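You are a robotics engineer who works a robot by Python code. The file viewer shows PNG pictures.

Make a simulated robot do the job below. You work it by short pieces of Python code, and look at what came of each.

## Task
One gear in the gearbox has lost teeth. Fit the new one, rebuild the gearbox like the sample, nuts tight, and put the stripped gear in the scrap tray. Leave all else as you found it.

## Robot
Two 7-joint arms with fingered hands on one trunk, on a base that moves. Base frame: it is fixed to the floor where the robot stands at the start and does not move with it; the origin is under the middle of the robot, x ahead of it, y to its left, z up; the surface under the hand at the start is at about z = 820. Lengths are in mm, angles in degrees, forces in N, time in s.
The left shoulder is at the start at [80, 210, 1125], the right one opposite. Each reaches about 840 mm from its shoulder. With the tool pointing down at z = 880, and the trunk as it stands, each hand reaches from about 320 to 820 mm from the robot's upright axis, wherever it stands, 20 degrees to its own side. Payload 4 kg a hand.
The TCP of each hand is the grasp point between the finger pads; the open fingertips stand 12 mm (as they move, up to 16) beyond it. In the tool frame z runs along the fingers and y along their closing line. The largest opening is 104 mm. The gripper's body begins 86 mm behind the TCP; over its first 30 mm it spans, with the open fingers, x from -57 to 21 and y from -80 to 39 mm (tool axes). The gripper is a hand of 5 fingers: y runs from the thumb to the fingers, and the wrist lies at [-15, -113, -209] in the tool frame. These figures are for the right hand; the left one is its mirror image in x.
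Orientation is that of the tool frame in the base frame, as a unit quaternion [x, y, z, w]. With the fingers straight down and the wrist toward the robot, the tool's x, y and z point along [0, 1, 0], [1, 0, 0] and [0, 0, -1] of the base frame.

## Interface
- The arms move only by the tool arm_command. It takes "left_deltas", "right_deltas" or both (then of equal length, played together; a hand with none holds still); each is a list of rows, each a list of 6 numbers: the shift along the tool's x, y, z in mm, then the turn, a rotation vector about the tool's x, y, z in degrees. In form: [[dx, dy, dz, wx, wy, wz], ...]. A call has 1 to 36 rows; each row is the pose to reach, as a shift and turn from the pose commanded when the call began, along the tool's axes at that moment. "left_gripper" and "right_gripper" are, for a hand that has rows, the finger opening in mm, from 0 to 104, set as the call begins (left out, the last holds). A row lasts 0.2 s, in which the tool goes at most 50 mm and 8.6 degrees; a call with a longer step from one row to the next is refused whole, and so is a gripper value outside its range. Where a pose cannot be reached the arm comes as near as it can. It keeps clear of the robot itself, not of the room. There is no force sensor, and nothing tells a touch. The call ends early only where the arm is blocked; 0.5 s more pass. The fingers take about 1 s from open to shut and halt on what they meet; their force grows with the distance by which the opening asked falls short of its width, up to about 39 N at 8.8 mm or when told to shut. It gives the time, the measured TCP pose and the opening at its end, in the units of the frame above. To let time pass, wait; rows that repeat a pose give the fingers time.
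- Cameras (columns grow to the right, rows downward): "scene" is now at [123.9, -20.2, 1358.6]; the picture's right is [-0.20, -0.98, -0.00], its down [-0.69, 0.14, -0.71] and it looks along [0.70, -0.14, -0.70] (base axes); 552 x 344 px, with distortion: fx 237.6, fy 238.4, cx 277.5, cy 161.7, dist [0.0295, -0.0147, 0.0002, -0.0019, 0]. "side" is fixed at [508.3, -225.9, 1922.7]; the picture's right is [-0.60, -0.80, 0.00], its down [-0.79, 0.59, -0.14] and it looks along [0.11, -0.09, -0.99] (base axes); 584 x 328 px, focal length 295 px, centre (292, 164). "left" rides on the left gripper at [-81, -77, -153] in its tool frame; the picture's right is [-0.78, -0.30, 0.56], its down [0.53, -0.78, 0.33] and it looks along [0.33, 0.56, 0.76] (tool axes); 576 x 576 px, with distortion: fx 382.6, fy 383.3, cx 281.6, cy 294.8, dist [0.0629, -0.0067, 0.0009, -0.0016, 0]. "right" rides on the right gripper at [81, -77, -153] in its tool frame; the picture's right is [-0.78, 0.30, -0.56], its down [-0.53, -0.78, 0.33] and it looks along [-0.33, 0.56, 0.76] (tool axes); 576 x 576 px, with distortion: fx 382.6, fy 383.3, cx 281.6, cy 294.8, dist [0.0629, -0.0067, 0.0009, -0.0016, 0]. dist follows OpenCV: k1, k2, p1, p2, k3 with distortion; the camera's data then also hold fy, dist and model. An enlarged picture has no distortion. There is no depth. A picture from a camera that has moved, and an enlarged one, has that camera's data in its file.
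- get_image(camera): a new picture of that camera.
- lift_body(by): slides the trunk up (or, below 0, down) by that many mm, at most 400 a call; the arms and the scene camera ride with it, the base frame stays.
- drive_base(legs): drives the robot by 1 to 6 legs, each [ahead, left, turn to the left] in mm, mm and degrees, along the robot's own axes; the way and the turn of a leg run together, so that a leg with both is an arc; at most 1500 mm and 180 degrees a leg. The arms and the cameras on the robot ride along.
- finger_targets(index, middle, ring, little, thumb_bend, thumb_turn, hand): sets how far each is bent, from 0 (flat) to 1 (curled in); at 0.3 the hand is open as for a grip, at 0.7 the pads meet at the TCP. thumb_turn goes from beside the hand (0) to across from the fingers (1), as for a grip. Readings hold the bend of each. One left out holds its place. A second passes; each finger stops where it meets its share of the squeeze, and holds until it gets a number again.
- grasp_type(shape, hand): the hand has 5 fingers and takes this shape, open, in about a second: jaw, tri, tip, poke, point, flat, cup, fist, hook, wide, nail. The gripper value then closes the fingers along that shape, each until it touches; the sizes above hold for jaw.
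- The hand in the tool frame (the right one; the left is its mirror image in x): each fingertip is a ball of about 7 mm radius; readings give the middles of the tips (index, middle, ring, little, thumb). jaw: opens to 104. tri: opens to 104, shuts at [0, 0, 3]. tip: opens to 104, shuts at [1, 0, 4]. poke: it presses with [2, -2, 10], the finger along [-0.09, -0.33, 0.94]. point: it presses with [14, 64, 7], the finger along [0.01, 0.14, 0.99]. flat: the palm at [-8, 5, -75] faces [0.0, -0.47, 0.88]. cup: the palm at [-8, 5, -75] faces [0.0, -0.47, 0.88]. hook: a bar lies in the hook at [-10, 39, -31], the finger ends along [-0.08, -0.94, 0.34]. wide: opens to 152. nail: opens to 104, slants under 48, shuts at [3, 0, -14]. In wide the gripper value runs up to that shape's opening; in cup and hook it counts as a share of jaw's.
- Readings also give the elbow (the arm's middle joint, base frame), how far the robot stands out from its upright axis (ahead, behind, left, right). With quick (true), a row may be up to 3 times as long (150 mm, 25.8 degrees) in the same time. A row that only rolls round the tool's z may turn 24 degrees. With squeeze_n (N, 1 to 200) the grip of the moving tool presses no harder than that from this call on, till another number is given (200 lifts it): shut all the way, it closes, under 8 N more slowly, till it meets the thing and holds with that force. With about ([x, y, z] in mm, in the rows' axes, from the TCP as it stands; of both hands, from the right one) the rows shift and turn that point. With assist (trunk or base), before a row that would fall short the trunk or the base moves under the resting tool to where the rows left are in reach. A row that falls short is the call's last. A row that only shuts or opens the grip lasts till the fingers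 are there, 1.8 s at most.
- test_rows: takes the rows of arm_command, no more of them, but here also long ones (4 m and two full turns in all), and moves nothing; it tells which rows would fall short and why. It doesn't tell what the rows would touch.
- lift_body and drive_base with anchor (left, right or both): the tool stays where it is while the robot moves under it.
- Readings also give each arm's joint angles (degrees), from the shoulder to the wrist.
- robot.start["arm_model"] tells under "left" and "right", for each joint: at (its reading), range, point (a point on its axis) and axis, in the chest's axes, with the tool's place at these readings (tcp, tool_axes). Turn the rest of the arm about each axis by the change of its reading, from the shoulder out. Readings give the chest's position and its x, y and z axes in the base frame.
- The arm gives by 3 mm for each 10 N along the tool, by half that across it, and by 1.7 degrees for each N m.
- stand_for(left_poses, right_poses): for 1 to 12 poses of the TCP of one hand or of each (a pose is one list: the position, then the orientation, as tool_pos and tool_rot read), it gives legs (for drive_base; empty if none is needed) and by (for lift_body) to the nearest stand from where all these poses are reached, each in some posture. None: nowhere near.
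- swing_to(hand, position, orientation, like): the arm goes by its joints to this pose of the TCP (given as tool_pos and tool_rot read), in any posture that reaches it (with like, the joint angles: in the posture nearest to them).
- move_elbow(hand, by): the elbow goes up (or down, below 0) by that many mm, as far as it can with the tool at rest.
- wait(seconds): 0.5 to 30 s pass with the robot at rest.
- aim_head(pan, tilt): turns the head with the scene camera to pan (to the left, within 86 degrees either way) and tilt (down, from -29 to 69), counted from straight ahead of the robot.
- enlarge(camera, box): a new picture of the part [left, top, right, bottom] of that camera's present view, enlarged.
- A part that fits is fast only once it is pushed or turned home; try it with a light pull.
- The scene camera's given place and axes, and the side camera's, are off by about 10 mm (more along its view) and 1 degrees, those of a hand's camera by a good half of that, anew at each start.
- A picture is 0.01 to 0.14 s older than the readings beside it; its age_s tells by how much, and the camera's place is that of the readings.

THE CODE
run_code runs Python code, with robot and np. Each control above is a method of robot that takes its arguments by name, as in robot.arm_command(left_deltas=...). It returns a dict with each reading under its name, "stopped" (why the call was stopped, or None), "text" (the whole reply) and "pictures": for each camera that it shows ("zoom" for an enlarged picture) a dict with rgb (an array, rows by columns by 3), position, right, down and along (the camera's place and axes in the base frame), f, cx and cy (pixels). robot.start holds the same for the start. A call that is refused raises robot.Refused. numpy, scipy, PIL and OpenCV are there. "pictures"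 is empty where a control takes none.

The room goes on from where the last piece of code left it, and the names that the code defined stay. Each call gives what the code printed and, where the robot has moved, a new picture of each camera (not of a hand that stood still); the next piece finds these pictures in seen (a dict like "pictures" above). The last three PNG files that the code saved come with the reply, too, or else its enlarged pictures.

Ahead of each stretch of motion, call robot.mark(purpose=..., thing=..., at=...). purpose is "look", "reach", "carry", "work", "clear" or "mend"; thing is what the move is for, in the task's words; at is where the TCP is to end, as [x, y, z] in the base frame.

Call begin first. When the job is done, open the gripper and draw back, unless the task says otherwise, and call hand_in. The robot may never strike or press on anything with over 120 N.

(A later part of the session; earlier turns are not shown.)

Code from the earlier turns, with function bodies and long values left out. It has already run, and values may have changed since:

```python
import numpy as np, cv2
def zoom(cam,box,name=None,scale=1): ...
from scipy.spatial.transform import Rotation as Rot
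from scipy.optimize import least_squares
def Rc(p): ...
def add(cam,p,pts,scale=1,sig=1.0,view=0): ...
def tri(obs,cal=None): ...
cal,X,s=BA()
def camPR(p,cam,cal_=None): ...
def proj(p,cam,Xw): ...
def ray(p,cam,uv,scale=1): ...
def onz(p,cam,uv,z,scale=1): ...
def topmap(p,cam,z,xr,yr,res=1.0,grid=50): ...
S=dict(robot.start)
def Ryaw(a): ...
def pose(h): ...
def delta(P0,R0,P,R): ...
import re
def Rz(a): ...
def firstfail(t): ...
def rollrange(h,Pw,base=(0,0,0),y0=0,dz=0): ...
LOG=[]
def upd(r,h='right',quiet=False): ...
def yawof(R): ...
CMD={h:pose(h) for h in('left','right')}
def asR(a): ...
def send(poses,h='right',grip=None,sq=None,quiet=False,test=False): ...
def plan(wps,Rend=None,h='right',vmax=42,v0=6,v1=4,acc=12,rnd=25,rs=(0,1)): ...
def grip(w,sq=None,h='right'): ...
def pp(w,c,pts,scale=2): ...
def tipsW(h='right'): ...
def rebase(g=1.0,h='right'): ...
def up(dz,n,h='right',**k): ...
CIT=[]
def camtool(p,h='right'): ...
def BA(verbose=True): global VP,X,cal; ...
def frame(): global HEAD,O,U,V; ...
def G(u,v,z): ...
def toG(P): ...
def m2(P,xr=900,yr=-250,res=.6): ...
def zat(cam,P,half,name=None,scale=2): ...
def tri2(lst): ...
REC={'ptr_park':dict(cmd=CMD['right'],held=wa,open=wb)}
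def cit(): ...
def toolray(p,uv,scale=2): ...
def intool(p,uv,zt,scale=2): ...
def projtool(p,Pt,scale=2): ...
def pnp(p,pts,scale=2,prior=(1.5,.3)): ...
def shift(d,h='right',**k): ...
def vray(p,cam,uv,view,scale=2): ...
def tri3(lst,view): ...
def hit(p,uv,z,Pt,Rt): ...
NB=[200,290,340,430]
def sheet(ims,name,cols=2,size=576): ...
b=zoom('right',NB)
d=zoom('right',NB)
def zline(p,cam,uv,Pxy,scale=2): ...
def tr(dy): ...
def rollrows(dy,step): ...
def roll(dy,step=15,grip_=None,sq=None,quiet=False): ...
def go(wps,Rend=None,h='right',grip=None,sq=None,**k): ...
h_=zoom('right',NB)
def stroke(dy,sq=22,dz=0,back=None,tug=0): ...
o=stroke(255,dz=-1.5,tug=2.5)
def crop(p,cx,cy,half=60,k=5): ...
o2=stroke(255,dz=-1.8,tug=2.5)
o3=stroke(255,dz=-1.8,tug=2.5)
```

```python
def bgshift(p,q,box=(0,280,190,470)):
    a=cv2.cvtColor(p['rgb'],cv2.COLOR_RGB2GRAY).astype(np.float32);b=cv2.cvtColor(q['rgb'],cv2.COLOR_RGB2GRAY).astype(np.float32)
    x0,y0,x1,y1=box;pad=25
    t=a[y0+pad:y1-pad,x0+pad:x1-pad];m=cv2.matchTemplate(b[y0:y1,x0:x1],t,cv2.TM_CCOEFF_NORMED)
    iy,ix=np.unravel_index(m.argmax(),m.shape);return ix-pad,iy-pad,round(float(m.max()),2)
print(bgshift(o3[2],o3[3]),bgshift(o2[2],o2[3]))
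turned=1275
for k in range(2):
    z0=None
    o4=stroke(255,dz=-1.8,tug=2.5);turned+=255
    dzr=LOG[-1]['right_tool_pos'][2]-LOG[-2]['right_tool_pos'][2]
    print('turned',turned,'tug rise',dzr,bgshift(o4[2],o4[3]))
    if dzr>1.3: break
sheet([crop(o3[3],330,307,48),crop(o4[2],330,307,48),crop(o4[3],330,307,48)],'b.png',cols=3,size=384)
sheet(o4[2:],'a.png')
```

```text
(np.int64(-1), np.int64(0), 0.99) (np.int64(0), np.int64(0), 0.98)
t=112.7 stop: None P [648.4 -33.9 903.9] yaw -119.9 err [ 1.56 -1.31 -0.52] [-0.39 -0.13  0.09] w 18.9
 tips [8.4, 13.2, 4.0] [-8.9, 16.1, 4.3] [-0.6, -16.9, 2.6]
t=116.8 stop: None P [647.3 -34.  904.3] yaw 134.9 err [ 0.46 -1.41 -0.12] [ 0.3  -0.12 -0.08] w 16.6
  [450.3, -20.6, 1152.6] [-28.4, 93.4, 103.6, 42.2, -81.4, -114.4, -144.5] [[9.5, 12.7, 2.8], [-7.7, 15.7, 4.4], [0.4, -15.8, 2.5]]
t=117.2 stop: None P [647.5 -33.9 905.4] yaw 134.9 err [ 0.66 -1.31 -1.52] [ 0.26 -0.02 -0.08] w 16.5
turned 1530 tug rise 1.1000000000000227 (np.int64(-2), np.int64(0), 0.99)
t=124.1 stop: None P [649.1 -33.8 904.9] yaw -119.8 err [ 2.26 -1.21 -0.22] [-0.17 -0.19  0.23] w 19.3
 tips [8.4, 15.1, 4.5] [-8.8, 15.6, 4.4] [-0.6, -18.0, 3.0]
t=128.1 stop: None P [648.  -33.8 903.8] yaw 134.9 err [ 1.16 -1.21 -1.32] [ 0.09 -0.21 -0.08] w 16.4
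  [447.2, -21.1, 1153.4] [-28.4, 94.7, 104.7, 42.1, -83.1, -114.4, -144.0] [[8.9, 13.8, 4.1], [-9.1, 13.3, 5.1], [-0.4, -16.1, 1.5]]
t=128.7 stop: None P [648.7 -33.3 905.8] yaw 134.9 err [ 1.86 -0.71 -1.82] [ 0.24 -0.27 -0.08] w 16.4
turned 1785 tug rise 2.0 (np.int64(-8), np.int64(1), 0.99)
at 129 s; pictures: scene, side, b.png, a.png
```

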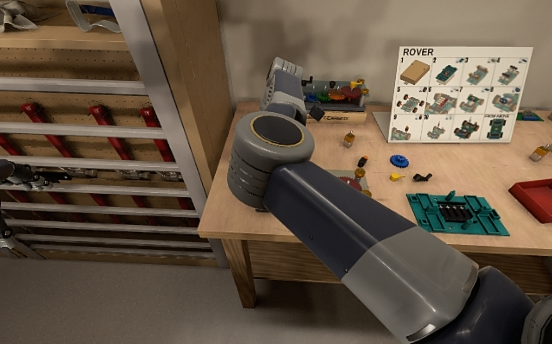

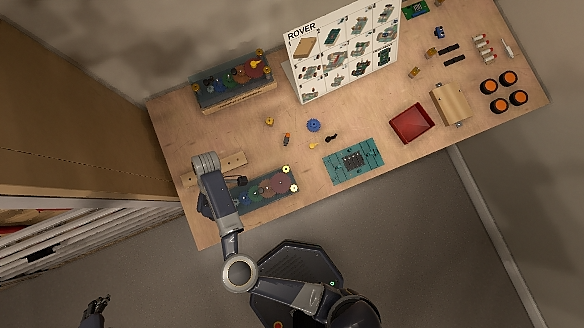

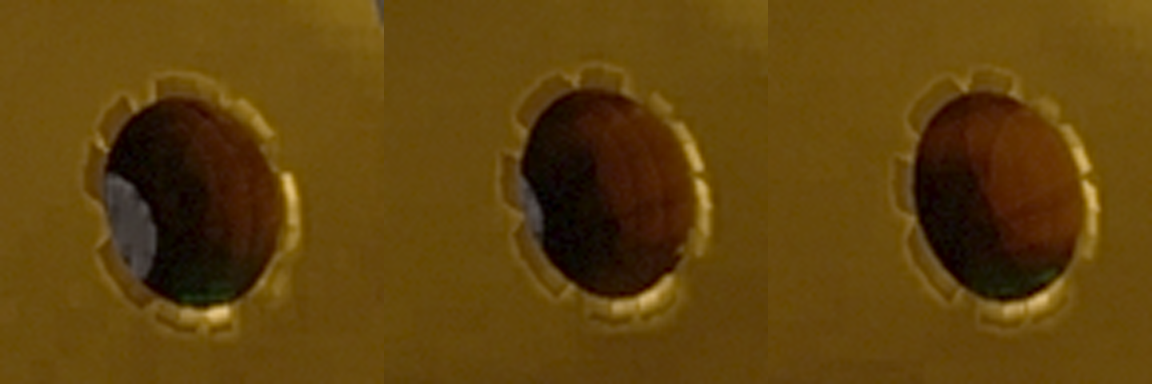

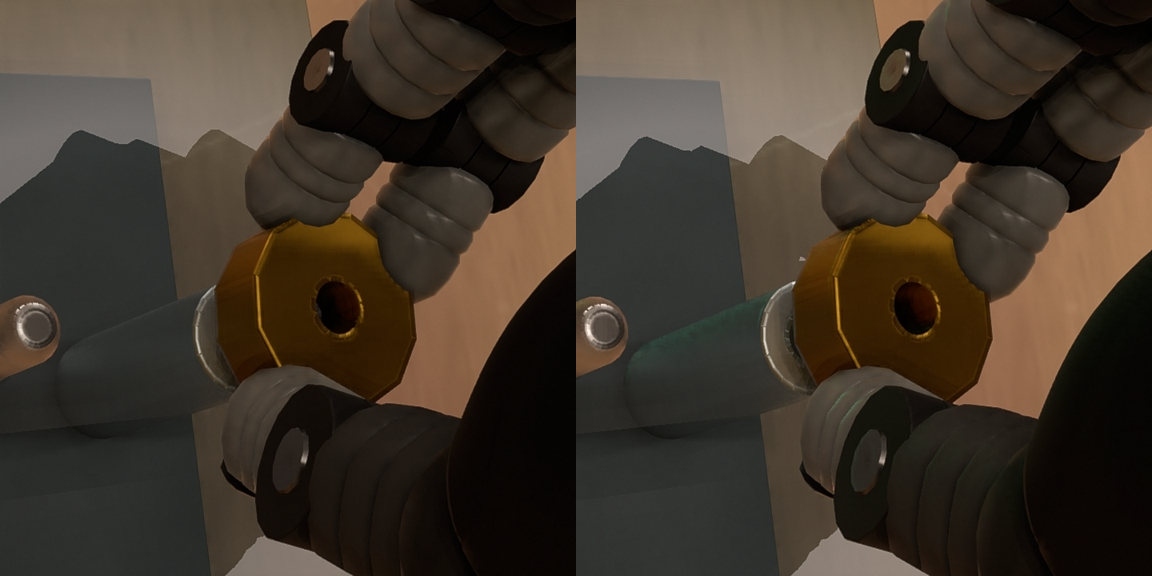

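```python
REC['nutL_held']=dict(cmd=CMD['right'],held=o4[3])
T=G(-90,-25,837.5)
robot.mark(purpose='carry',thing='left nut',at=list(T))
P=CMD['right'][0]
ps=plan([P+[0,0,28],G(-90,-25,925),T],30,v0=4,v1=3,acc=8,rnd=14,rs=(.1,.8));print(len(ps),send(ps,test=True).split('\n')[0])
go([P+[0,0,28],G(-90,-25,925),T],30,v0=4,v1=3,acc=8,rnd=14,rs=(.1,.8))
print(S['right_elbow'],S['right_joint angles'],S['right_fingertips'])
wa=zoom('right',NB,'a.png');print(camtool(wa)[0],CIT[-1][0])
w3=zat('scene',T,46,'c.png');pp(w3,'scene',{**X,**tipsW()})
```

```text
18 every row is in reach
t=133.0 stop: None P [646.7  59.8 836.2] yaw 30.0 err [ 1.93 -1.   -1.3 ] [-0.16 -0.04 -0.  ] w 16.6
[283.7, 106.4, 1112.7] [-69.1, 87.6, 102.8, 88.5, -54.2, -56.1, -64.1] [[8.7, 13.8, 3.0], [-10.3, 14.8, 3.5], [-25.4, -4.2, -65.7], [-36.9, -4.8, -71.7], [0.0, -17.1, 2.2]]
[646.91  59.36 836.35] [  82.09  -77.42 -152.77]
scene {'nutL': [969.0, 93.0], 'idx': [501.0, 339.0], 'mid': [572.0, 293.0], 'thb': [611.0, 402.0]}
at 133 s; pictures: scene, right, side, a.png, c.png
```

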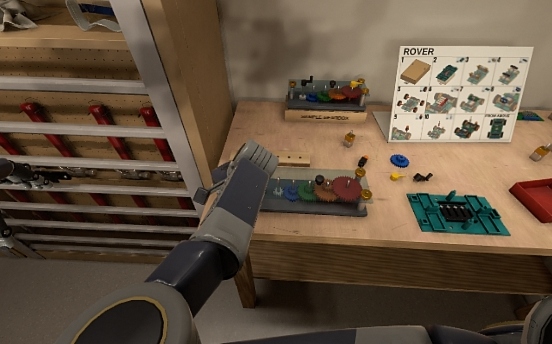

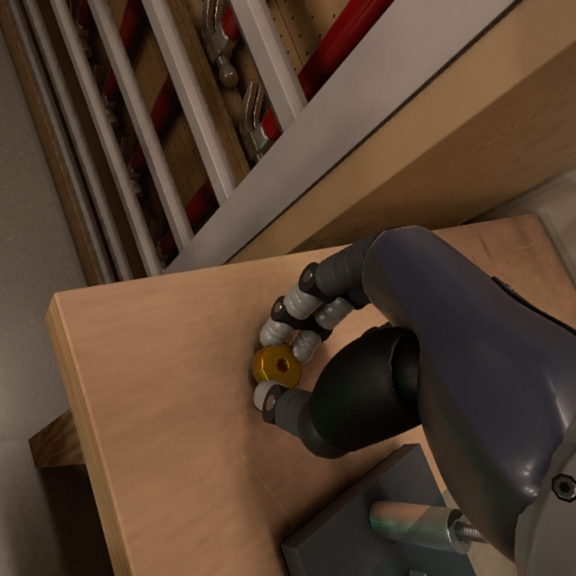

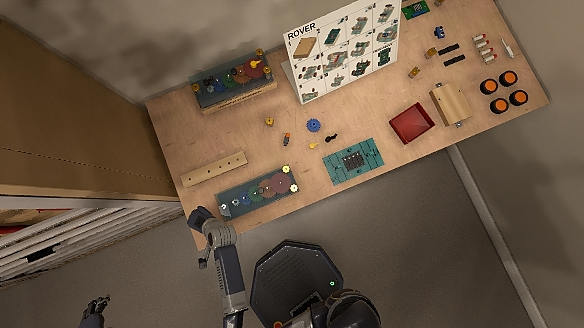

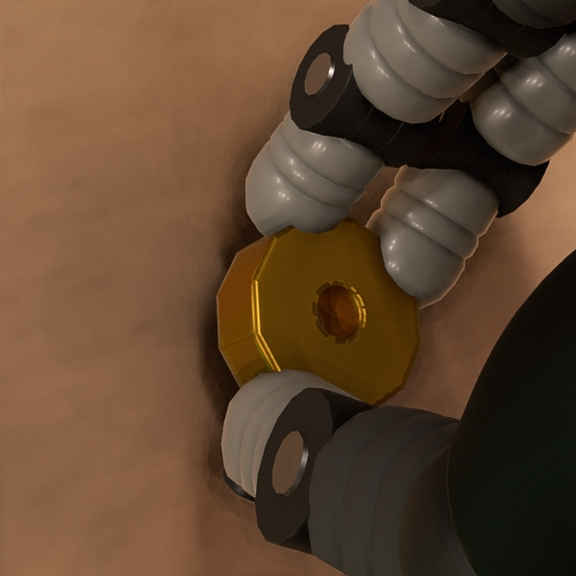

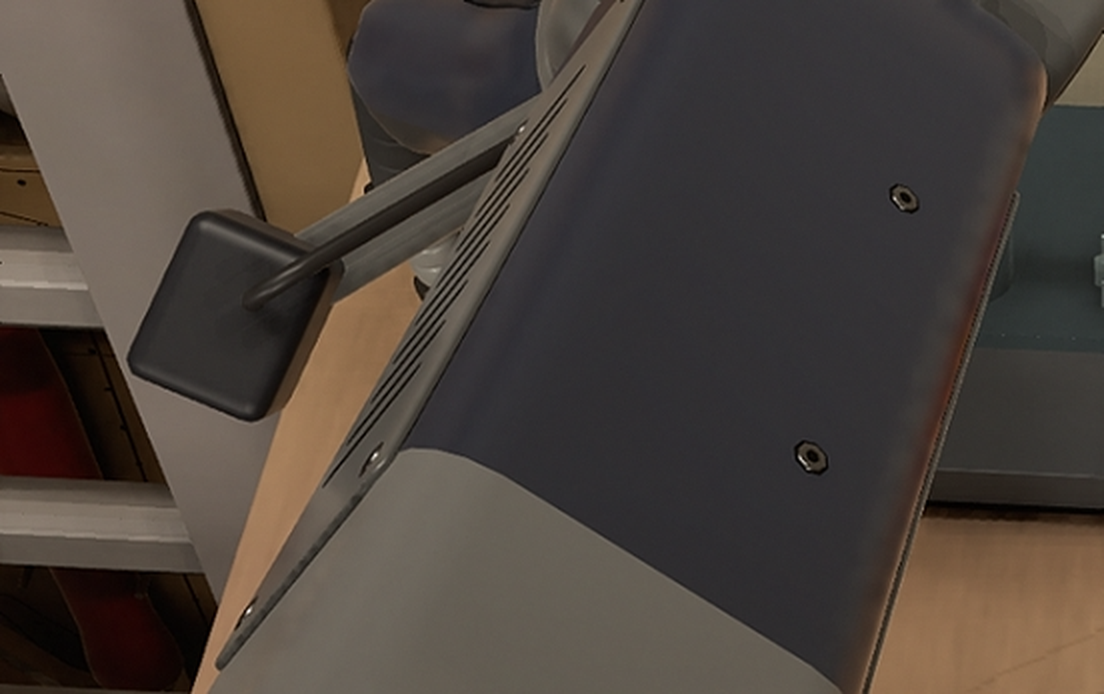

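```python
shift([0,0,-0.8])
robot.mark(purpose='clear',thing='left nut',at=list(G(-60,-25,990)))
grip(36)
wb=zoom('right',NB,'a.png');REC['nutL_park']=dict(cmd=CMD['right'],open=wb,meas=pose('right'))
AM=robot.start['arm_model']
def fk(q,h='right',pts=False):
    m=AM[h];T=np.eye(4);J=[]
    for i in range(7):
        a=np.array(m['axis'][i]);a=a/np.linalg.norm(a);p=np.array(m['point'][i])
        J.append((T@np.r_[p,1])[:3])
        R=Rot.from_rotvec(a*np.radians(q[i]-m['at'][i])).as_matrix();Ti=np.eye(4);Ti[:3,:3]=R;Ti[:3,3]=p-R@p;T=T@Ti
    C=np.array(S['chest position']);A=np.array(S['chest axes']).T
    P=C+A@(T@np.r_[m['tcp'],1])[:3];R=A@T[:3,:3]@np.array(m['tool_axes']).T
    return (P,R,[C+A@j for j in J]) if pts else (P,R)
print(fk(S['right_joint angles'])[0],S['right_tool_pos'])
def ik(P,R,q0,h='right',w=.02):
    lo,hi=np.array(AM[h]['range']).T;q0=np.clip(q0,lo+.1,hi-.1)
    def res(q):
        p,r=fk(q,h);return np.r_[p-P,np.degrees(Rot.from_matrix(r@R.T).as_rotvec())*3,w*(q-q0)]
    s=least_squares(res,q0,bounds=(lo,hi));return s.x,np.abs(s.fun[:6]).max()
qa,e=ik(G(-40,-25,1000),Ryaw(10),np.array(S['right_joint angles']));print(qa,e)
qb,e=ik(G(251,36,1000),Ryaw(-60),np.array([30,90,-90,90,90,-90,90.]));print(qb,e)
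for f in np.linspace(0,1,11):
    P,R,J=fk(qa+f*(qb-qa),pts=True);print(P,'tilt %.0f'%np.degrees(np.arccos(-R[2,2])),'elbow',J[3],'cam',P+R@[87,-81,-162])
```

```text
t=133.6 stop: None P [646.7  59.3 835.3] yaw 30.0 err [ 1.93 -1.5  -1.4 ] [-0.16 -0.04 -0.  ] w 16.6
t=135.1 stop: None P [646.8  59.3 835.5] yaw 30.0 err [ 2.03 -1.5  -1.2 ] [-0.16 -0.04 -0.  ] w 38.1
 tips [8.4, 25.5, 4.6] [-8.9, 25.0, 2.8] [-0.7, -26.0, 2.0]
[644.91  62.04 837.  ] [646.8, 59.3, 835.5]
[-74.28 100.46  80.82  95.97 -80.26 -67.25 -36.25] 0.006826117029602868
[ 53.7  109.52 -88.28  97.61  73.62 -97.51 101.84] 0.004681020321061742
code58:25: RuntimeWarning: invalid value encountered in arccos
  P,R,J=fk(qa+f*(qb-qa),pts=True);print(P,'tilt %.0f'%np.degrees(np.arccos(-R[2,2])),'elbow',J[3],'cam',P+R@[87,-81,-162])
[ 632.46   12.34 1000.  ] tilt nan elbow [ 257.96  114.09 1171.51] cam [ 537.58   83.94 1162.  ]
[ 703.64  -59.5  1143.9 ] tilt 27 elbow [ 322.29   92.63 1170.75] cam [ 577.71   -0.44 1288.91]
[ 710.79 -130.54 1299.9 ] tilt 52 elbow [ 381.22   56.03 1170.81] cam [ 548.43  -73.88 1403.85]
[ 663.85 -162.08 1437.05] tilt 73 elbow [ 430.64    5.62 1172.07] cam [ 477.45 -104.22 1484.84]
[ 601.03 -136.06 1525.34] tilt 85 elbow [ 466.81  -55.92 1174.82] cam [ 406.55  -85.63 1522.64]
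[ 565.82  -69.04 1545.82] tilt 87 elbow [ 486.9  -124.69 1179.22] cam [ 369.33  -35.59 1520.34]
[ 580.23   -4.33 1496.32] tilt 77 elbow [ 489.41 -195.99 1185.27] cam [ 380.81   18.41 1487.01]
[ 631.83   12.42 1391.  ] tilt 60 elbow [ 474.44 -264.84 1192.83] cam [ 438.34   49.35 1430.69]
[ 681.47  -41.37 1254.97] tilt 39 elbow [ 443.66 -326.64 1201.63] cam [ 524.99   34.69 1355.48]
[ 685.71 -153.66 1116.52] tilt 19 elbow [ 400.04 -377.72 1211.3 ] cam [ 610.42  -39.75 1263.93]
[ 619.95 -284.72 1000.  ] tilt nan elbow [ 347.33 -415.67 1221.36] cam [ 654.8  -171.07 1162.  ]
at 135 s; pictures: scene, right, side, a.png
```

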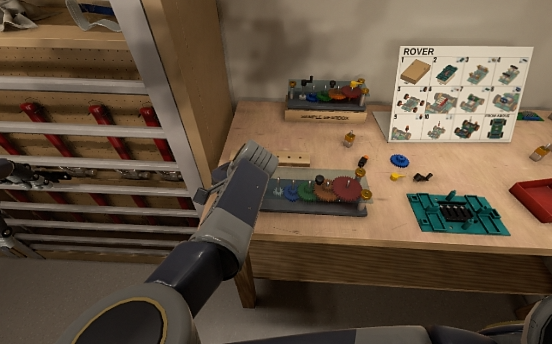

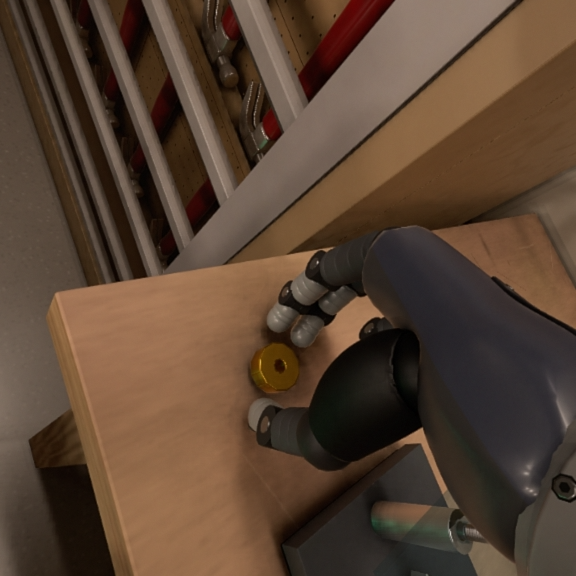

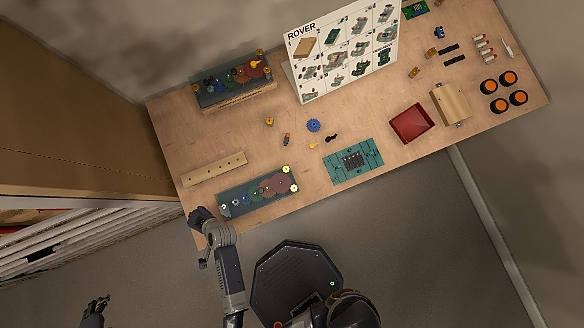

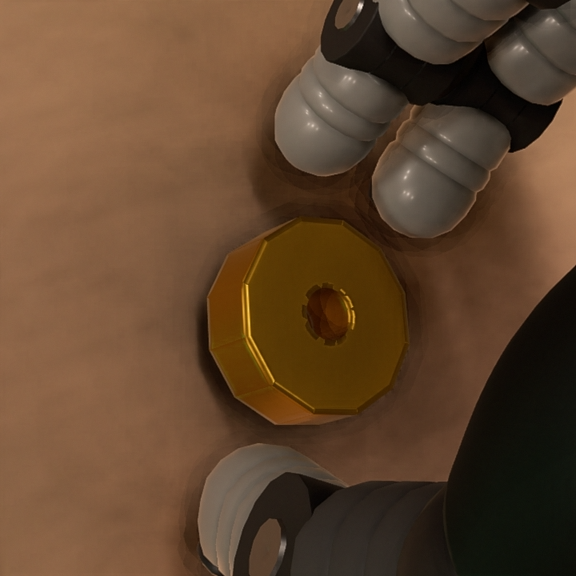

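```python
qa,e=ik(G(0,-30,980),Ryaw(20),np.array(S['right_joint angles']));print(qa,e)
for yaw,like in [(-14,[31.5,45,-2,104,21,-115,-15]),(20,[31.5,45,-2,104,21,-115,-15]),(-14,[50,60,-40,100,50,-100,10]),(-90,[20,70,-60,80,60,-110,120]),(-120,[10,70,-60,80,60,-110,140])]:
    qb,e=ik(G(251,36,980),Ryaw(yaw),np.array(like,float));print(yaw,qb,round(e,2))
    Ps=np.array([fk(qa+f*(qb-qa))[0] for f in np.linspace(0,1,11)]);print('   ',Ps.min(0),Ps.max(0))
```

```text
[-69.95 103.27  85.66 103.18 -72.65 -70.32 -59.17] 0.0030297605657096938
-14 [  34.7    51.67  -21.75  105.47   19.58 -115.     13.63] 0.02
    [ 617.77 -284.73  979.99] [ 697.44  -25.2  1199.78]
20 [  34.22   52.55   -9.99   97.18   37.87 -115.    -19.26] 0.01
    [ 617.77 -284.72  980.  ] [ 718.27  -25.2  1182.41]
-14 [  50.37   59.85  -42.34  105.47   36.61 -107.77   28.11] 0.0
    [ 617.77 -284.73  980.  ] [ 699.06  -25.2  1298.23]
-90 [  42.69  102.81  -89.88   85.31   73.69 -115.    125.81] 0.0
    [ 595.88 -284.72  980.  ] [ 700.73   16.51 1486.86]
-120 [  33.51  111.03 -106.69   68.9    96.87 -115.    147.44] 0.01
    [ 567.66 -284.73  979.99] [ 697.2   121.54 1514.05]
at 135 s; pictures: none, as the robot has not moved
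```

```python
robot.mark(purpose='reach',thing='far right nut',at=list(X['nutF']+[0,0,1]))
P=CMD['right'][0]
go([P+[0,0,100],G(-10,-30,980)],20,rnd=40,v1=15)
Tq=Rot.from_matrix(Ryaw(-14)).as_quat()
r=robot.swing_to(hand='right',position=[float(x) for x in G(251,36,975)],orientation=[float(x) for x in Tq],like=[34.7,51.7,-21.8,105.5,19.6,-113,13.6])
CMD['right']=(G(251,36,975),Ryaw(-14));upd(r);print(S['right_elbow'],S['right_joint angles'],S['chest position'])
w1=zoom('right',[60,290,330,520],'b.png',2);print(camtool(w1)[0],CIT[-1][0]);pp(w1,'right',X)
w3=zoom('scene',[250,160,375,220],'c.png',2);pp(w3,'scene',X)
def rr2(Pw,y0):
    P0,R0=CMD['right'];out=[]
    for sg in (-1,1):
        angs=[y0+sg*a for a in range(0,241,10)]
        t=robot.test_rows(right_deltas=[delta(P0,R0,Pw,Ryaw(a)) for a in angs])['text'];f=firstfail(t);why=re.search(r'\(row \d+: ([^;]*);',t)
        out.append((angs[-1] if f is None else (angs[f-2] if f>1 else None), why.group(1)[:30] if why else ''))
    return out
print(rr2(X['nutF']+[0,0,1],-14),rr2(X['nutN']+[0,0,1],-14))
```

```text
t=136.9 stop: None P [622.2 -15.9 977.4] yaw 20.2 err [ 1.97 -0.39 -2.6 ] [-0.04 -0.25  0.2 ] w 38.1
t=142.9 stop: None P [ 619.4 -284.6  974.8] yaw -13.9 err [-0.54  0.12 -0.2 ] [ 0.12 -0.34  0.1 ] w 38.1
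[328.7, -410.7, 983.1] [56.8, 65.1, -52.2, 106.5, 43.8, -102.1, 35.1] [119.0, 31.3, 1123.0]
[ 620.14 -284.61  974.57] [  82.91  -75.93 -152.61]
right {'bNR': [367.0, 1146.0], 'cFR': [754.0, 488.0], 'nutF': [674.0, 519.0], 'nutN': [463.0, 1030.0], 'ptr': [365.0, 639.0], 'sR': [355.0, 647.0]}
scene {'bNR': [1034.0, 558.0], 'cFL': [75.0, 138.0], 'cFR': [1005.0, 175.0], 'crank': [248.0, 224.0], 'h2': [116.0, 49.0], 'h3': [242.0, 54.0], 'h4': [340.0, 58.0], 'h5': [439.0, 62.0], 'handle': [340.0, 186.0], 'knob': [612.0, 240.0], 'nutF': [973.0, 181.0], 'nutL': [109.0, 237.0], 'nutN': [1025.0, 376.0], 'ptr': [874.0, 251.0], 'rkB': [523.0, 145.0], 'rkF': [522.0, 18.0], 'rkT': [527.0, 115.0], 'sB': [380.0, 263.0], 'sG': [526.0, 271.0], 'sO': [687.0, 277.0], 'sR': [872.0, 267.0]}
[(-164, 'joint 3, 7 at its end (1 is at'), (156, "the arm would meet the robot's")] [(-134, "the arm would meet the robot's"), (156, "the arm would meet the robot's")]
at 143 s; pictures: scene, right, side, b.png, c.png
```

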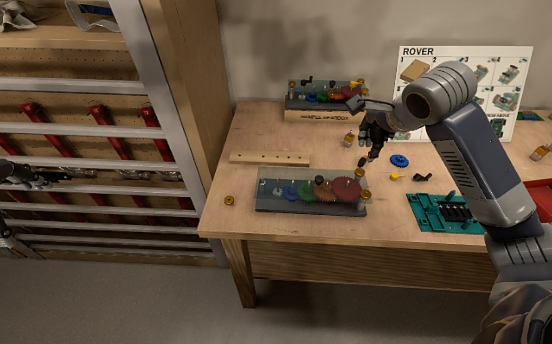

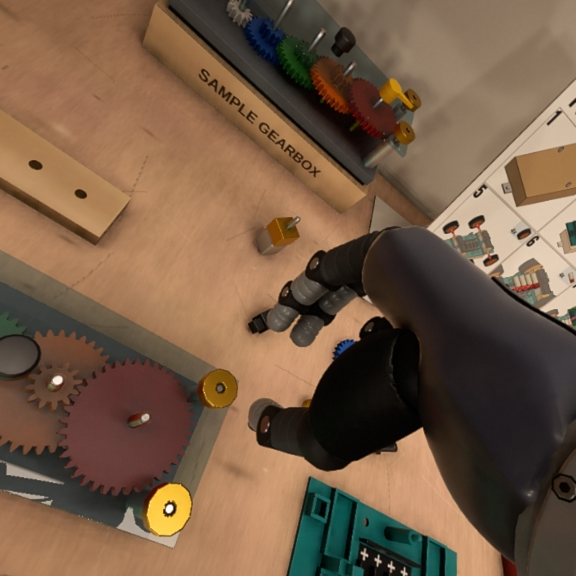

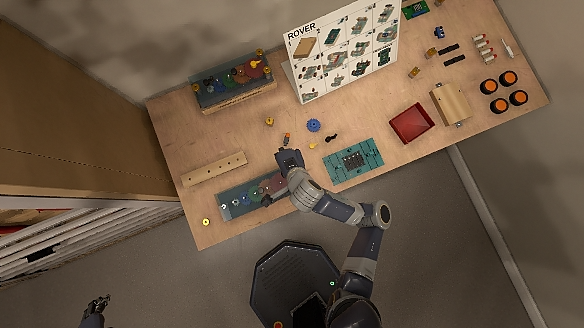

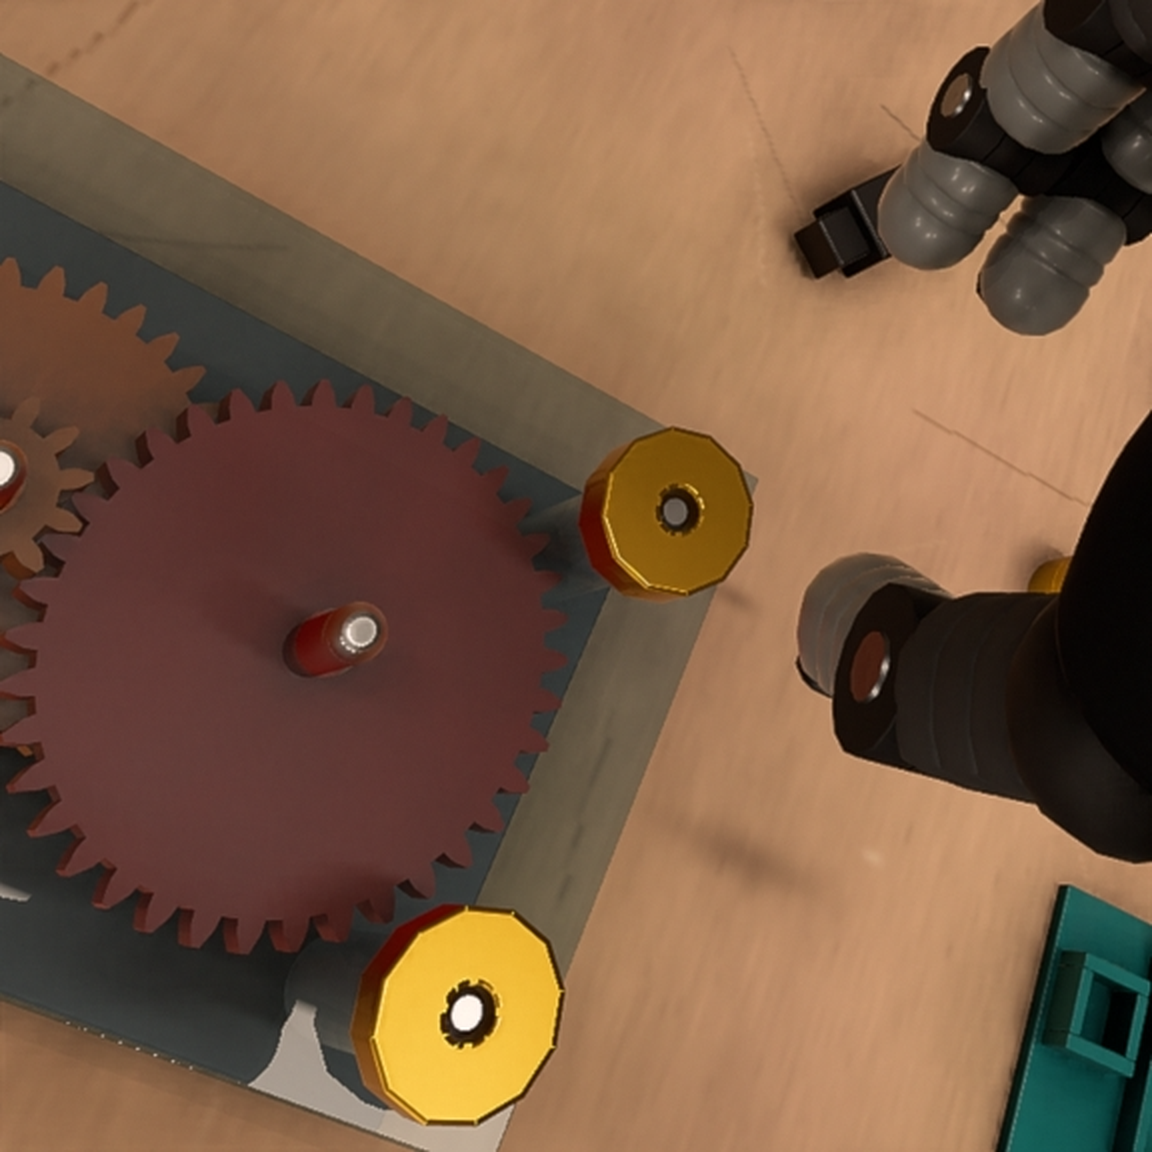

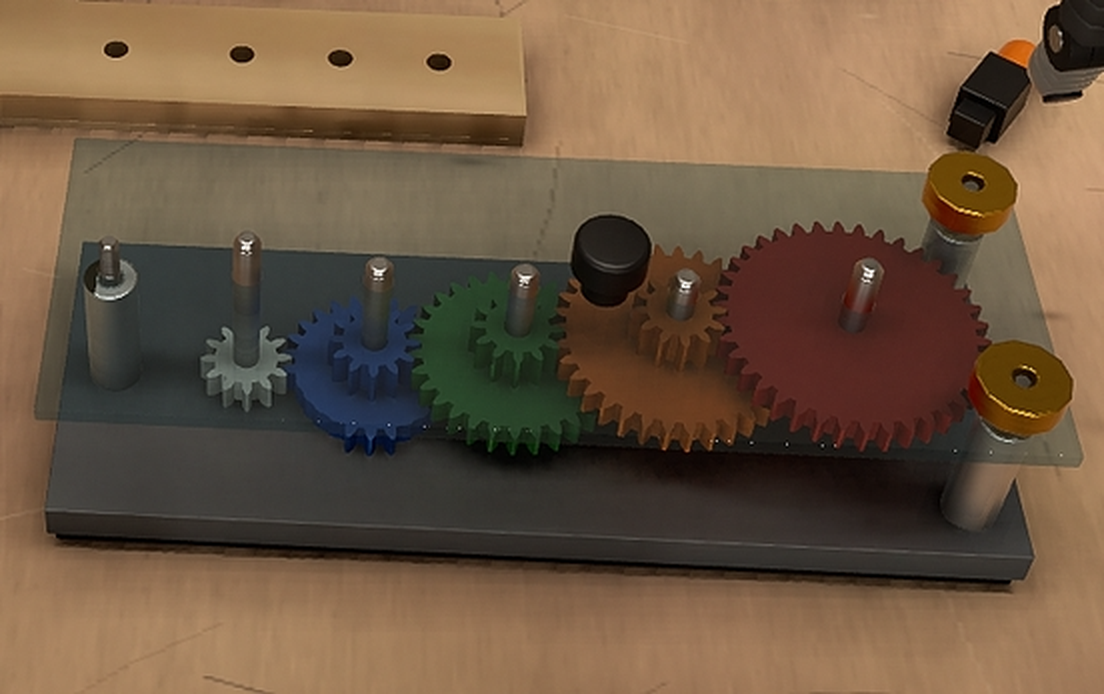

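```python
T=X['nutF']+[0,0,0.7]
go([T+[0,0,22],T],-150,grip=32,rs=(0,.72),vmax=12)
print(S['right_elbow'],S['right_joint angles'])
e=zoom('right',NB);print(camtool(e)[0],CIT[-1][0])
c=zat('scene',T,30);pp(c,'scene',{**X,**tipsW()})
sheet([e,c],'a.png')
for st in (15,12,10): print(robot.test_rows(right_deltas=rollrows(300,st))['text'].split('\n')[0][:150])
```

```text
t=147.0 stop: None P [ 620.  -283.8  902.5] yaw -149.8 err [0.14 0.93 0.63] [0.06 0.1  0.16] w 31.7
[445.7, -329.5, 1198.3] [27.8, 102.9, -118.6, 55.2, 111.5, -111.6, 169.8]
[ 617.36 -281.23  901.75] [  78.8   -75.81 -152.01]
scene {'cFR': [625.0, 349.0], 'nutF': [558.0, 363.0], 'ptr': [352.0, 509.0], 'sR': [348.0, 542.0], 'idx': [717.0, 445.0], 'mid': [651.0, 498.0], 'thb': [411.0, 277.0]}
every row is in reach
every row is in reach
every row is in reach
at 147 s; pictures: scene, right, side, a.png
```

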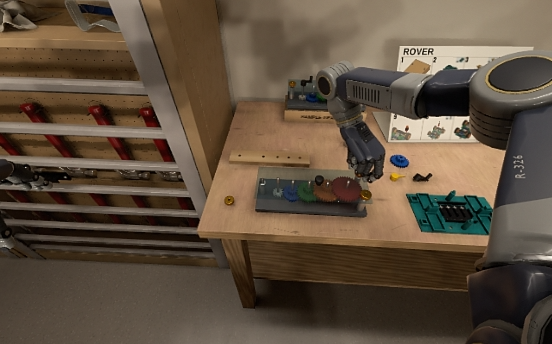

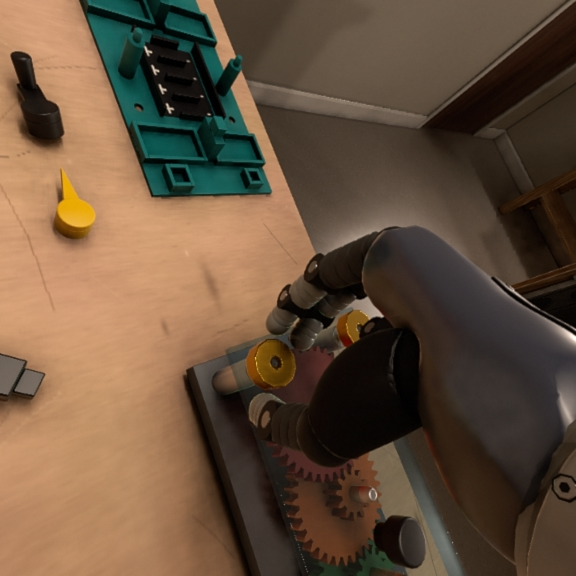

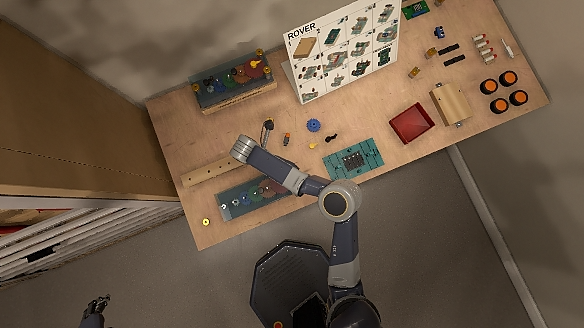

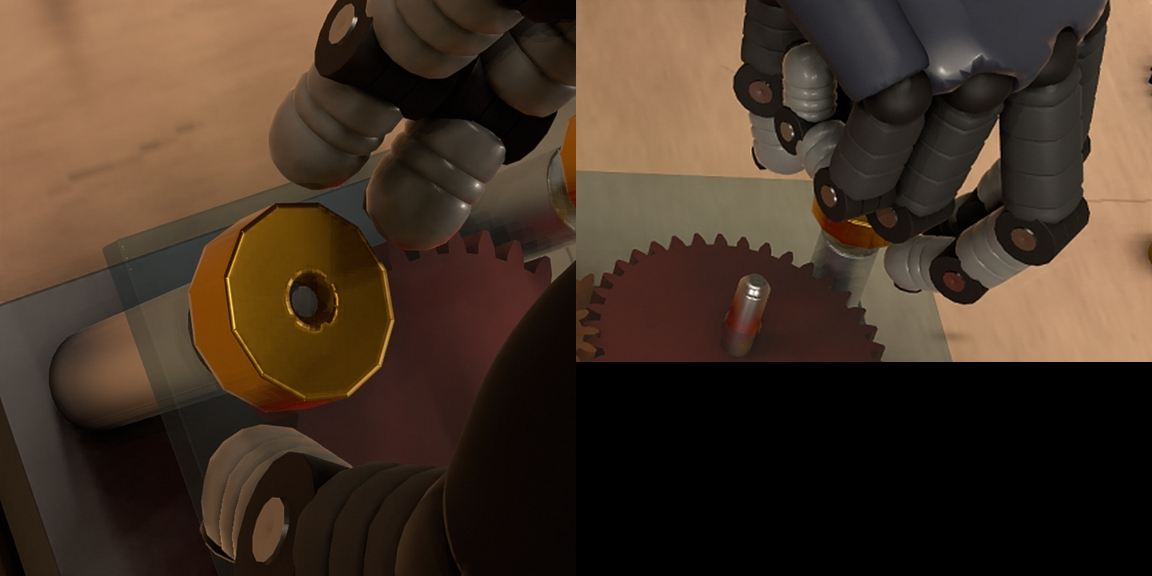

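```python
OFFS=np.array([-1.4,1.3,0.0])
CMD['right']=(CMD['right'][0]+OFFS,CMD['right'][1])
robot.mark(purpose='work',thing='far right nut',at=list(T))
send([(T,CMD['right'][1])])
e=zoom('right',NB)
grip(0,22);f=zoom('right',NB)
roll(297,15);g=zoom('right',NB);print(S['right_elbow'],S['right_joint angles'],S['right_fingertips'])
c=zat('scene',T,30)
sheet([e,f,g,c],'a.png')
for st in (18,15,12,10): print(robot.test_rows(right_deltas=rollrows(-297,st))['text'].split('\n')[0][:150])
```

```text
t=147.5 stop: None P [ 621.7 -285.4  900.6] yaw -149.8 err [ 1.84 -0.67 -1.27] [0.21 0.14 0.16] w 31.7
t=149.0 stop: None P [ 621.2 -285.6  900.3] yaw -149.8 err [ 1.34 -0.87 -1.57] [0.11 0.2  0.16] w 17.8
 tips [7.8, 15.1, 3.9] [-9.2, 15.7, 3.7] [-0.4, -16.5, 2.7]
t=153.7 stop: None P [ 621.4 -285.5  902.8] yaw 146.9 err [ 1.54 -0.77  0.93] [ 0.31 -0.09 -0.13] w 16.4
[426.6, -373.7, 1135.7] [36.5, 93.4, -100.0, 40.7, 123.4, -115.1, -139.0] [[7.8, 15.1, 3.9], [-9.9, 13.1, 2.7], [-25.1, -4.2, -65.6], [-37.1, -5.2, -71.9], [0.0, -16.3, 2.3]]
right hand would fall short: row 8 (row 8: the arm would meet the robot's body; short by 0.0 mm and 15.0 degrees; another posture of the arm reaches t
right hand would fall short: row 8 (row 8: the arm would meet the robot's body; short by 0.0 mm and 7.0 degrees; another posture of the arm reaches th
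right hand would fall short: row 11 (row 11: the arm would meet the robot's body; short by 0.0 mm and 3.0 degrees; another posture of the arm reaches 
every row is in reach
at 154 s; pictures: scene, right, side, a.png
```

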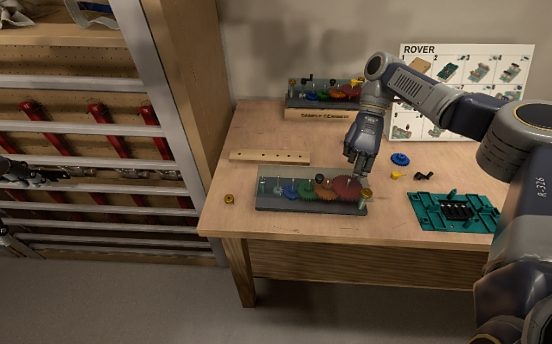

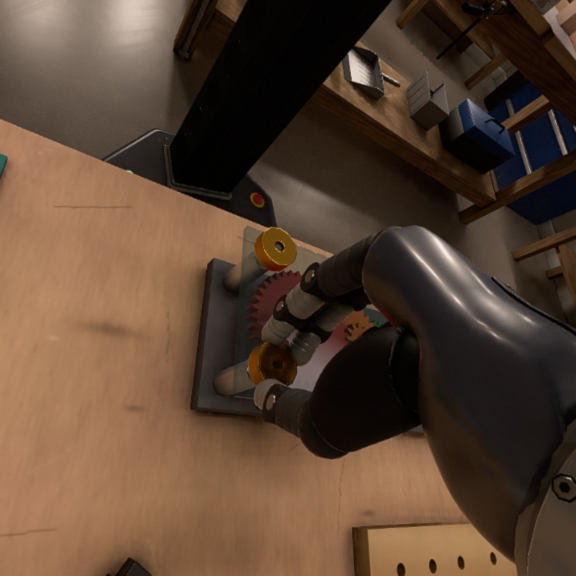

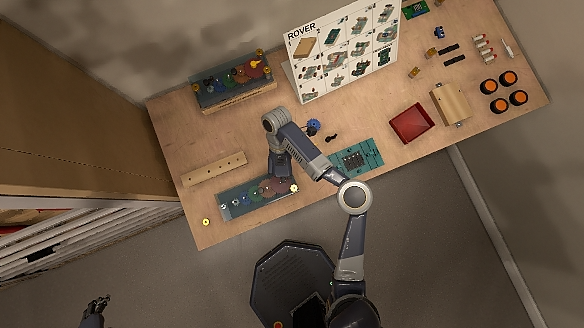

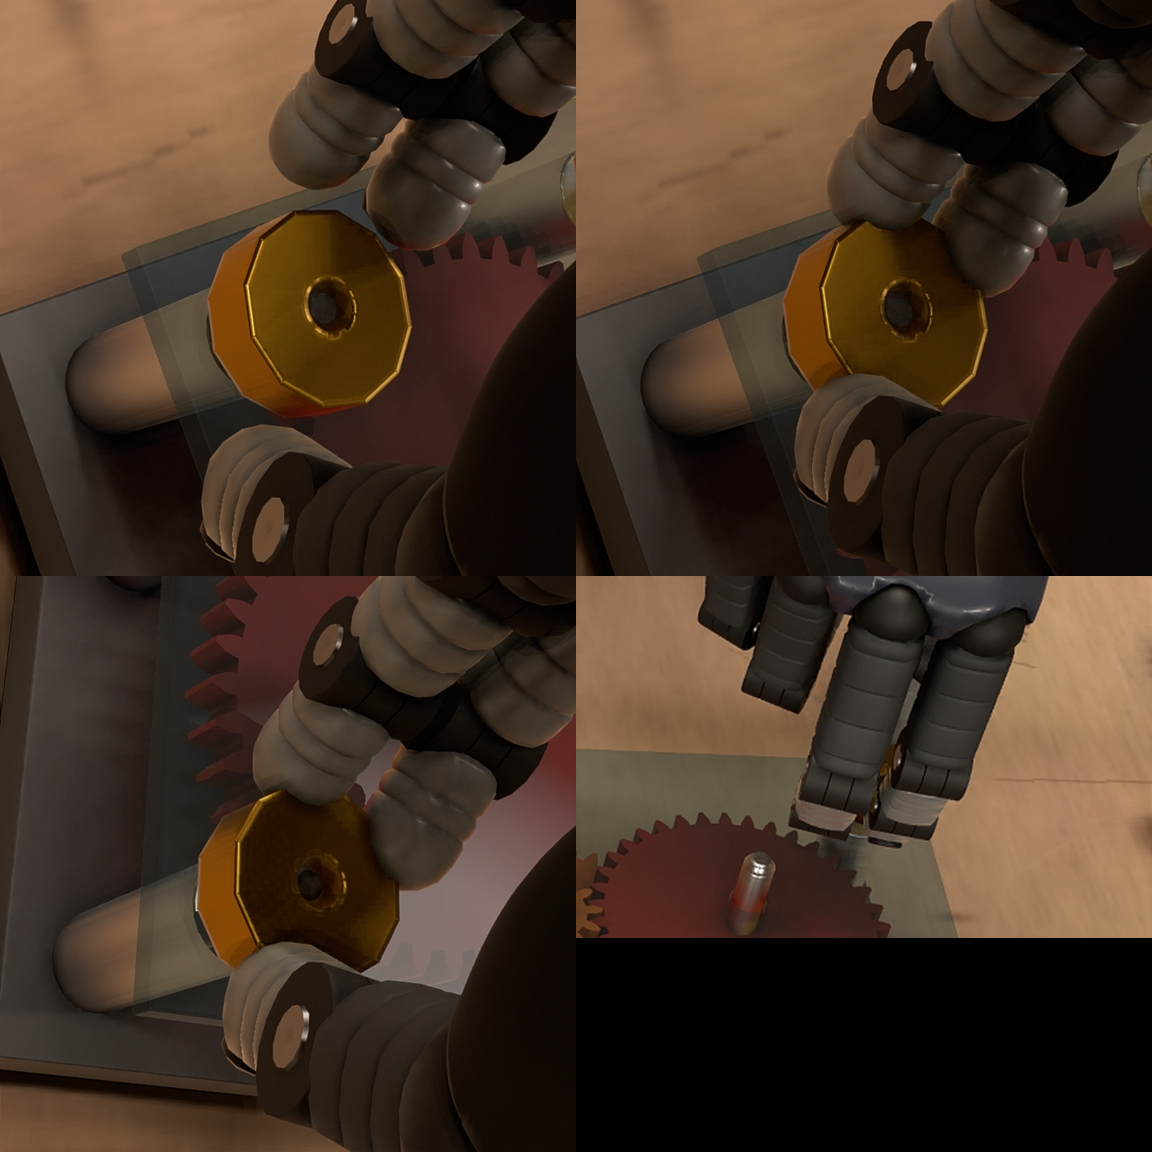

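```python
def prof(dy,steps):
    a=[];x=0;i=0
    while x<abs(dy)-1e-6:
        s=steps[min(i,len(steps)-1)];rem=abs(dy)-x
        if rem<1.5*s and rem>s*.6: s=rem*.62
        x=min(abs(dy),x+s);a.append(x);i+=1
    return [[0,0,0,0,0,float(-np.sign(dy)*v)] for v in a]
for steps in ([4,6,6,6,6,8,10,15],[3,3,3,3,3,3,4,4,6,8,10,15],[5,8,8,8,8,8,8,8,8,8,8,8,8,8,8,8,8,15],[8,15,15,15,10,8,8,8,8,8,8,8,8,8,15]):
    rows=prof(-297,steps);print(len(rows),robot.test_rows(right_deltas=rows)['text'].split('\n')[0][:170])
for d in (-30,-60,-90,-110):
    print(d,robot.test_rows(right_deltas=rollrows(d,15))['text'].split('\n')[0][:170])
```

```text
25 right hand would fall short: row 12 (row 12: the arm would meet the robot's body; short by 0.0 mm and 15.0 degrees; another posture of the arm reaches the last pose; with
28 right hand would fall short: row 15 (row 15: the arm would meet the robot's body; short by 0.0 mm and 4.0 degrees; another posture of the arm reaches the last pose; with 
29 right hand would fall short: row 15 (row 15: the arm would meet the robot's body; short by 0.0 mm and 8.0 degrees; another posture of the arm reaches the last pose; with 
26 right hand would fall short: row 11 (row 11: the arm would meet the robot's body; short by 0.0 mm and 8.0 degrees; another posture of the arm reaches the last pose; with 
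-30 every row is in reach
-60 every row is in reach
-90 every row is in reach
-110 every row is in reach
at 154 s; pictures: scene, side
```

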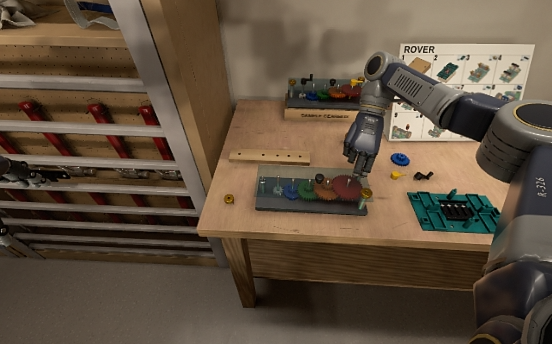

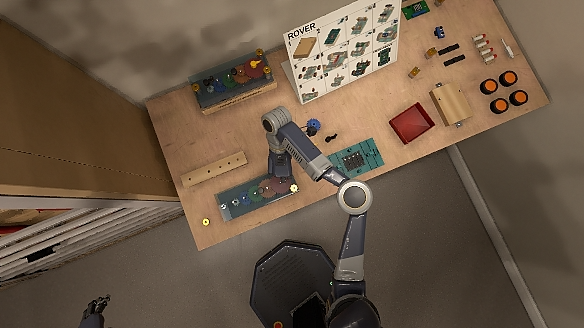

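```python
shift([0,0,0.6],grip=32,quiet=True)
roll(-70,15);print(S['right_elbow'],S['right_joint angles'],S['chest position'])
for st in (18,15,12): print(robot.test_rows(right_deltas=rollrows(-227,st))['text'].split('\n')[0][:170])
```

```text
t=156.9 stop: None P [ 620.5 -286.   904. ] yaw 77.0 err [ 0.64 -1.27  1.53] [-0.24 -0.09  0.03] w 31.5
[314.7, -454.1, 1147.2] [63.0, 93.9, -97.1, 70.7, 131.9, -73.6, -77.0] [119.0, 30.1, 1121.6]
every row is in reach
every row is in reach
every row is in reach
at 157 s; pictures: scene, right, side
```

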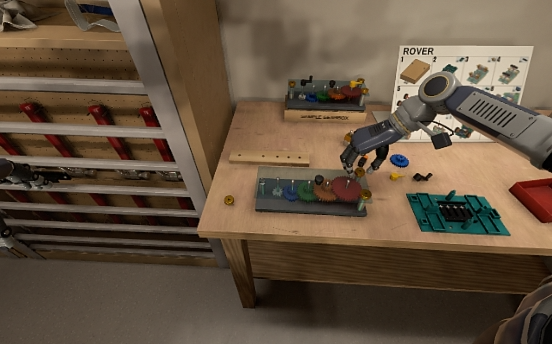

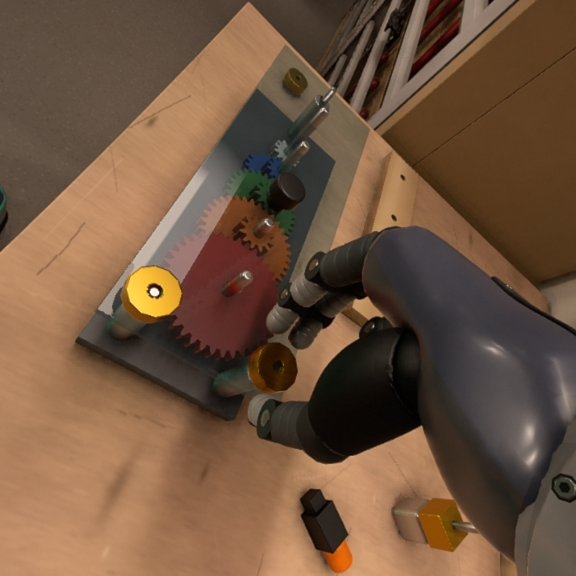

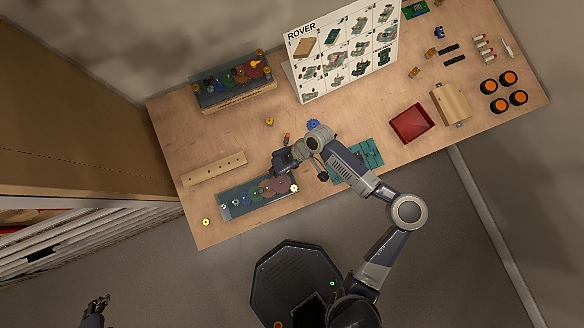

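```python
def ok(rows): return len(rows)<=36 and 'fall short' not in robot.test_rows(right_deltas=rows)['text']
def rollx(dy,step=16,quiet=True):
    if not ok(rollrows(dy,step)) and abs(dy)>100:
        d=np.sign(dy)*70;roll(d,step,quiet=True);dy-=d
    return roll(dy,step,quiet=quiet)
def stroke(dy,sq=22,dz=0,back=None,tug=0,opened=False):
    if not opened: shift([0,0,dz],grip=32,quiet=True)
    rollx(-dy if back is None else back,18);e=zoom('right',NB)
    send([CMD['right']],grip=0,sq=sq,quiet=True);f=zoom('right',NB)
    rollx(dy,15,quiet=False);g=zoom('right',NB);print(' ',S['right_elbow'],S['right_joint angles'],[S['right_fingertips'][i] for i in(0,1,4)])
    out=[e,f,g]
    if tug:
        up(tug,1);out.append(zoom('right',NB))
    return out
o1=stroke(297,back=-227,opened=True)
o2=stroke(297,dz=0.8)
sheet(o1+o2,'a.png',cols=3,size=384)
```

```text
t=166.8 stop: None P [ 621.3 -285.8  902.9] yaw 147.0 err [ 1.44 -1.07  0.43] [ 0.05 -0.1  -0.03] w 14.7
  [425.8, -373.9, 1135.9] [36.6, 92.0, -98.2, 40.9, 121.0, -115.1, -138.7] [[10.0, 14.4, 2.2], [-7.5, 14.8, 3.9], [0.8, -16.1, 3.0]]
t=179.5 stop: None P [ 621.2 -285.7  904.6] yaw 147.4 err [ 1.34 -0.97  1.33] [0.36 0.06 0.39] w 15.8
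  [425.0, -374.4, 1136.4] [36.6, 92.6, -99.0, 40.7, 122.0, -115.4, -139.3] [[9.6, 14.8, 3.3], [-7.7, 15.1, 3.8], [0.1, -16.3, 2.2]]
at 180 s; pictures: scene, right, side, a.png
```

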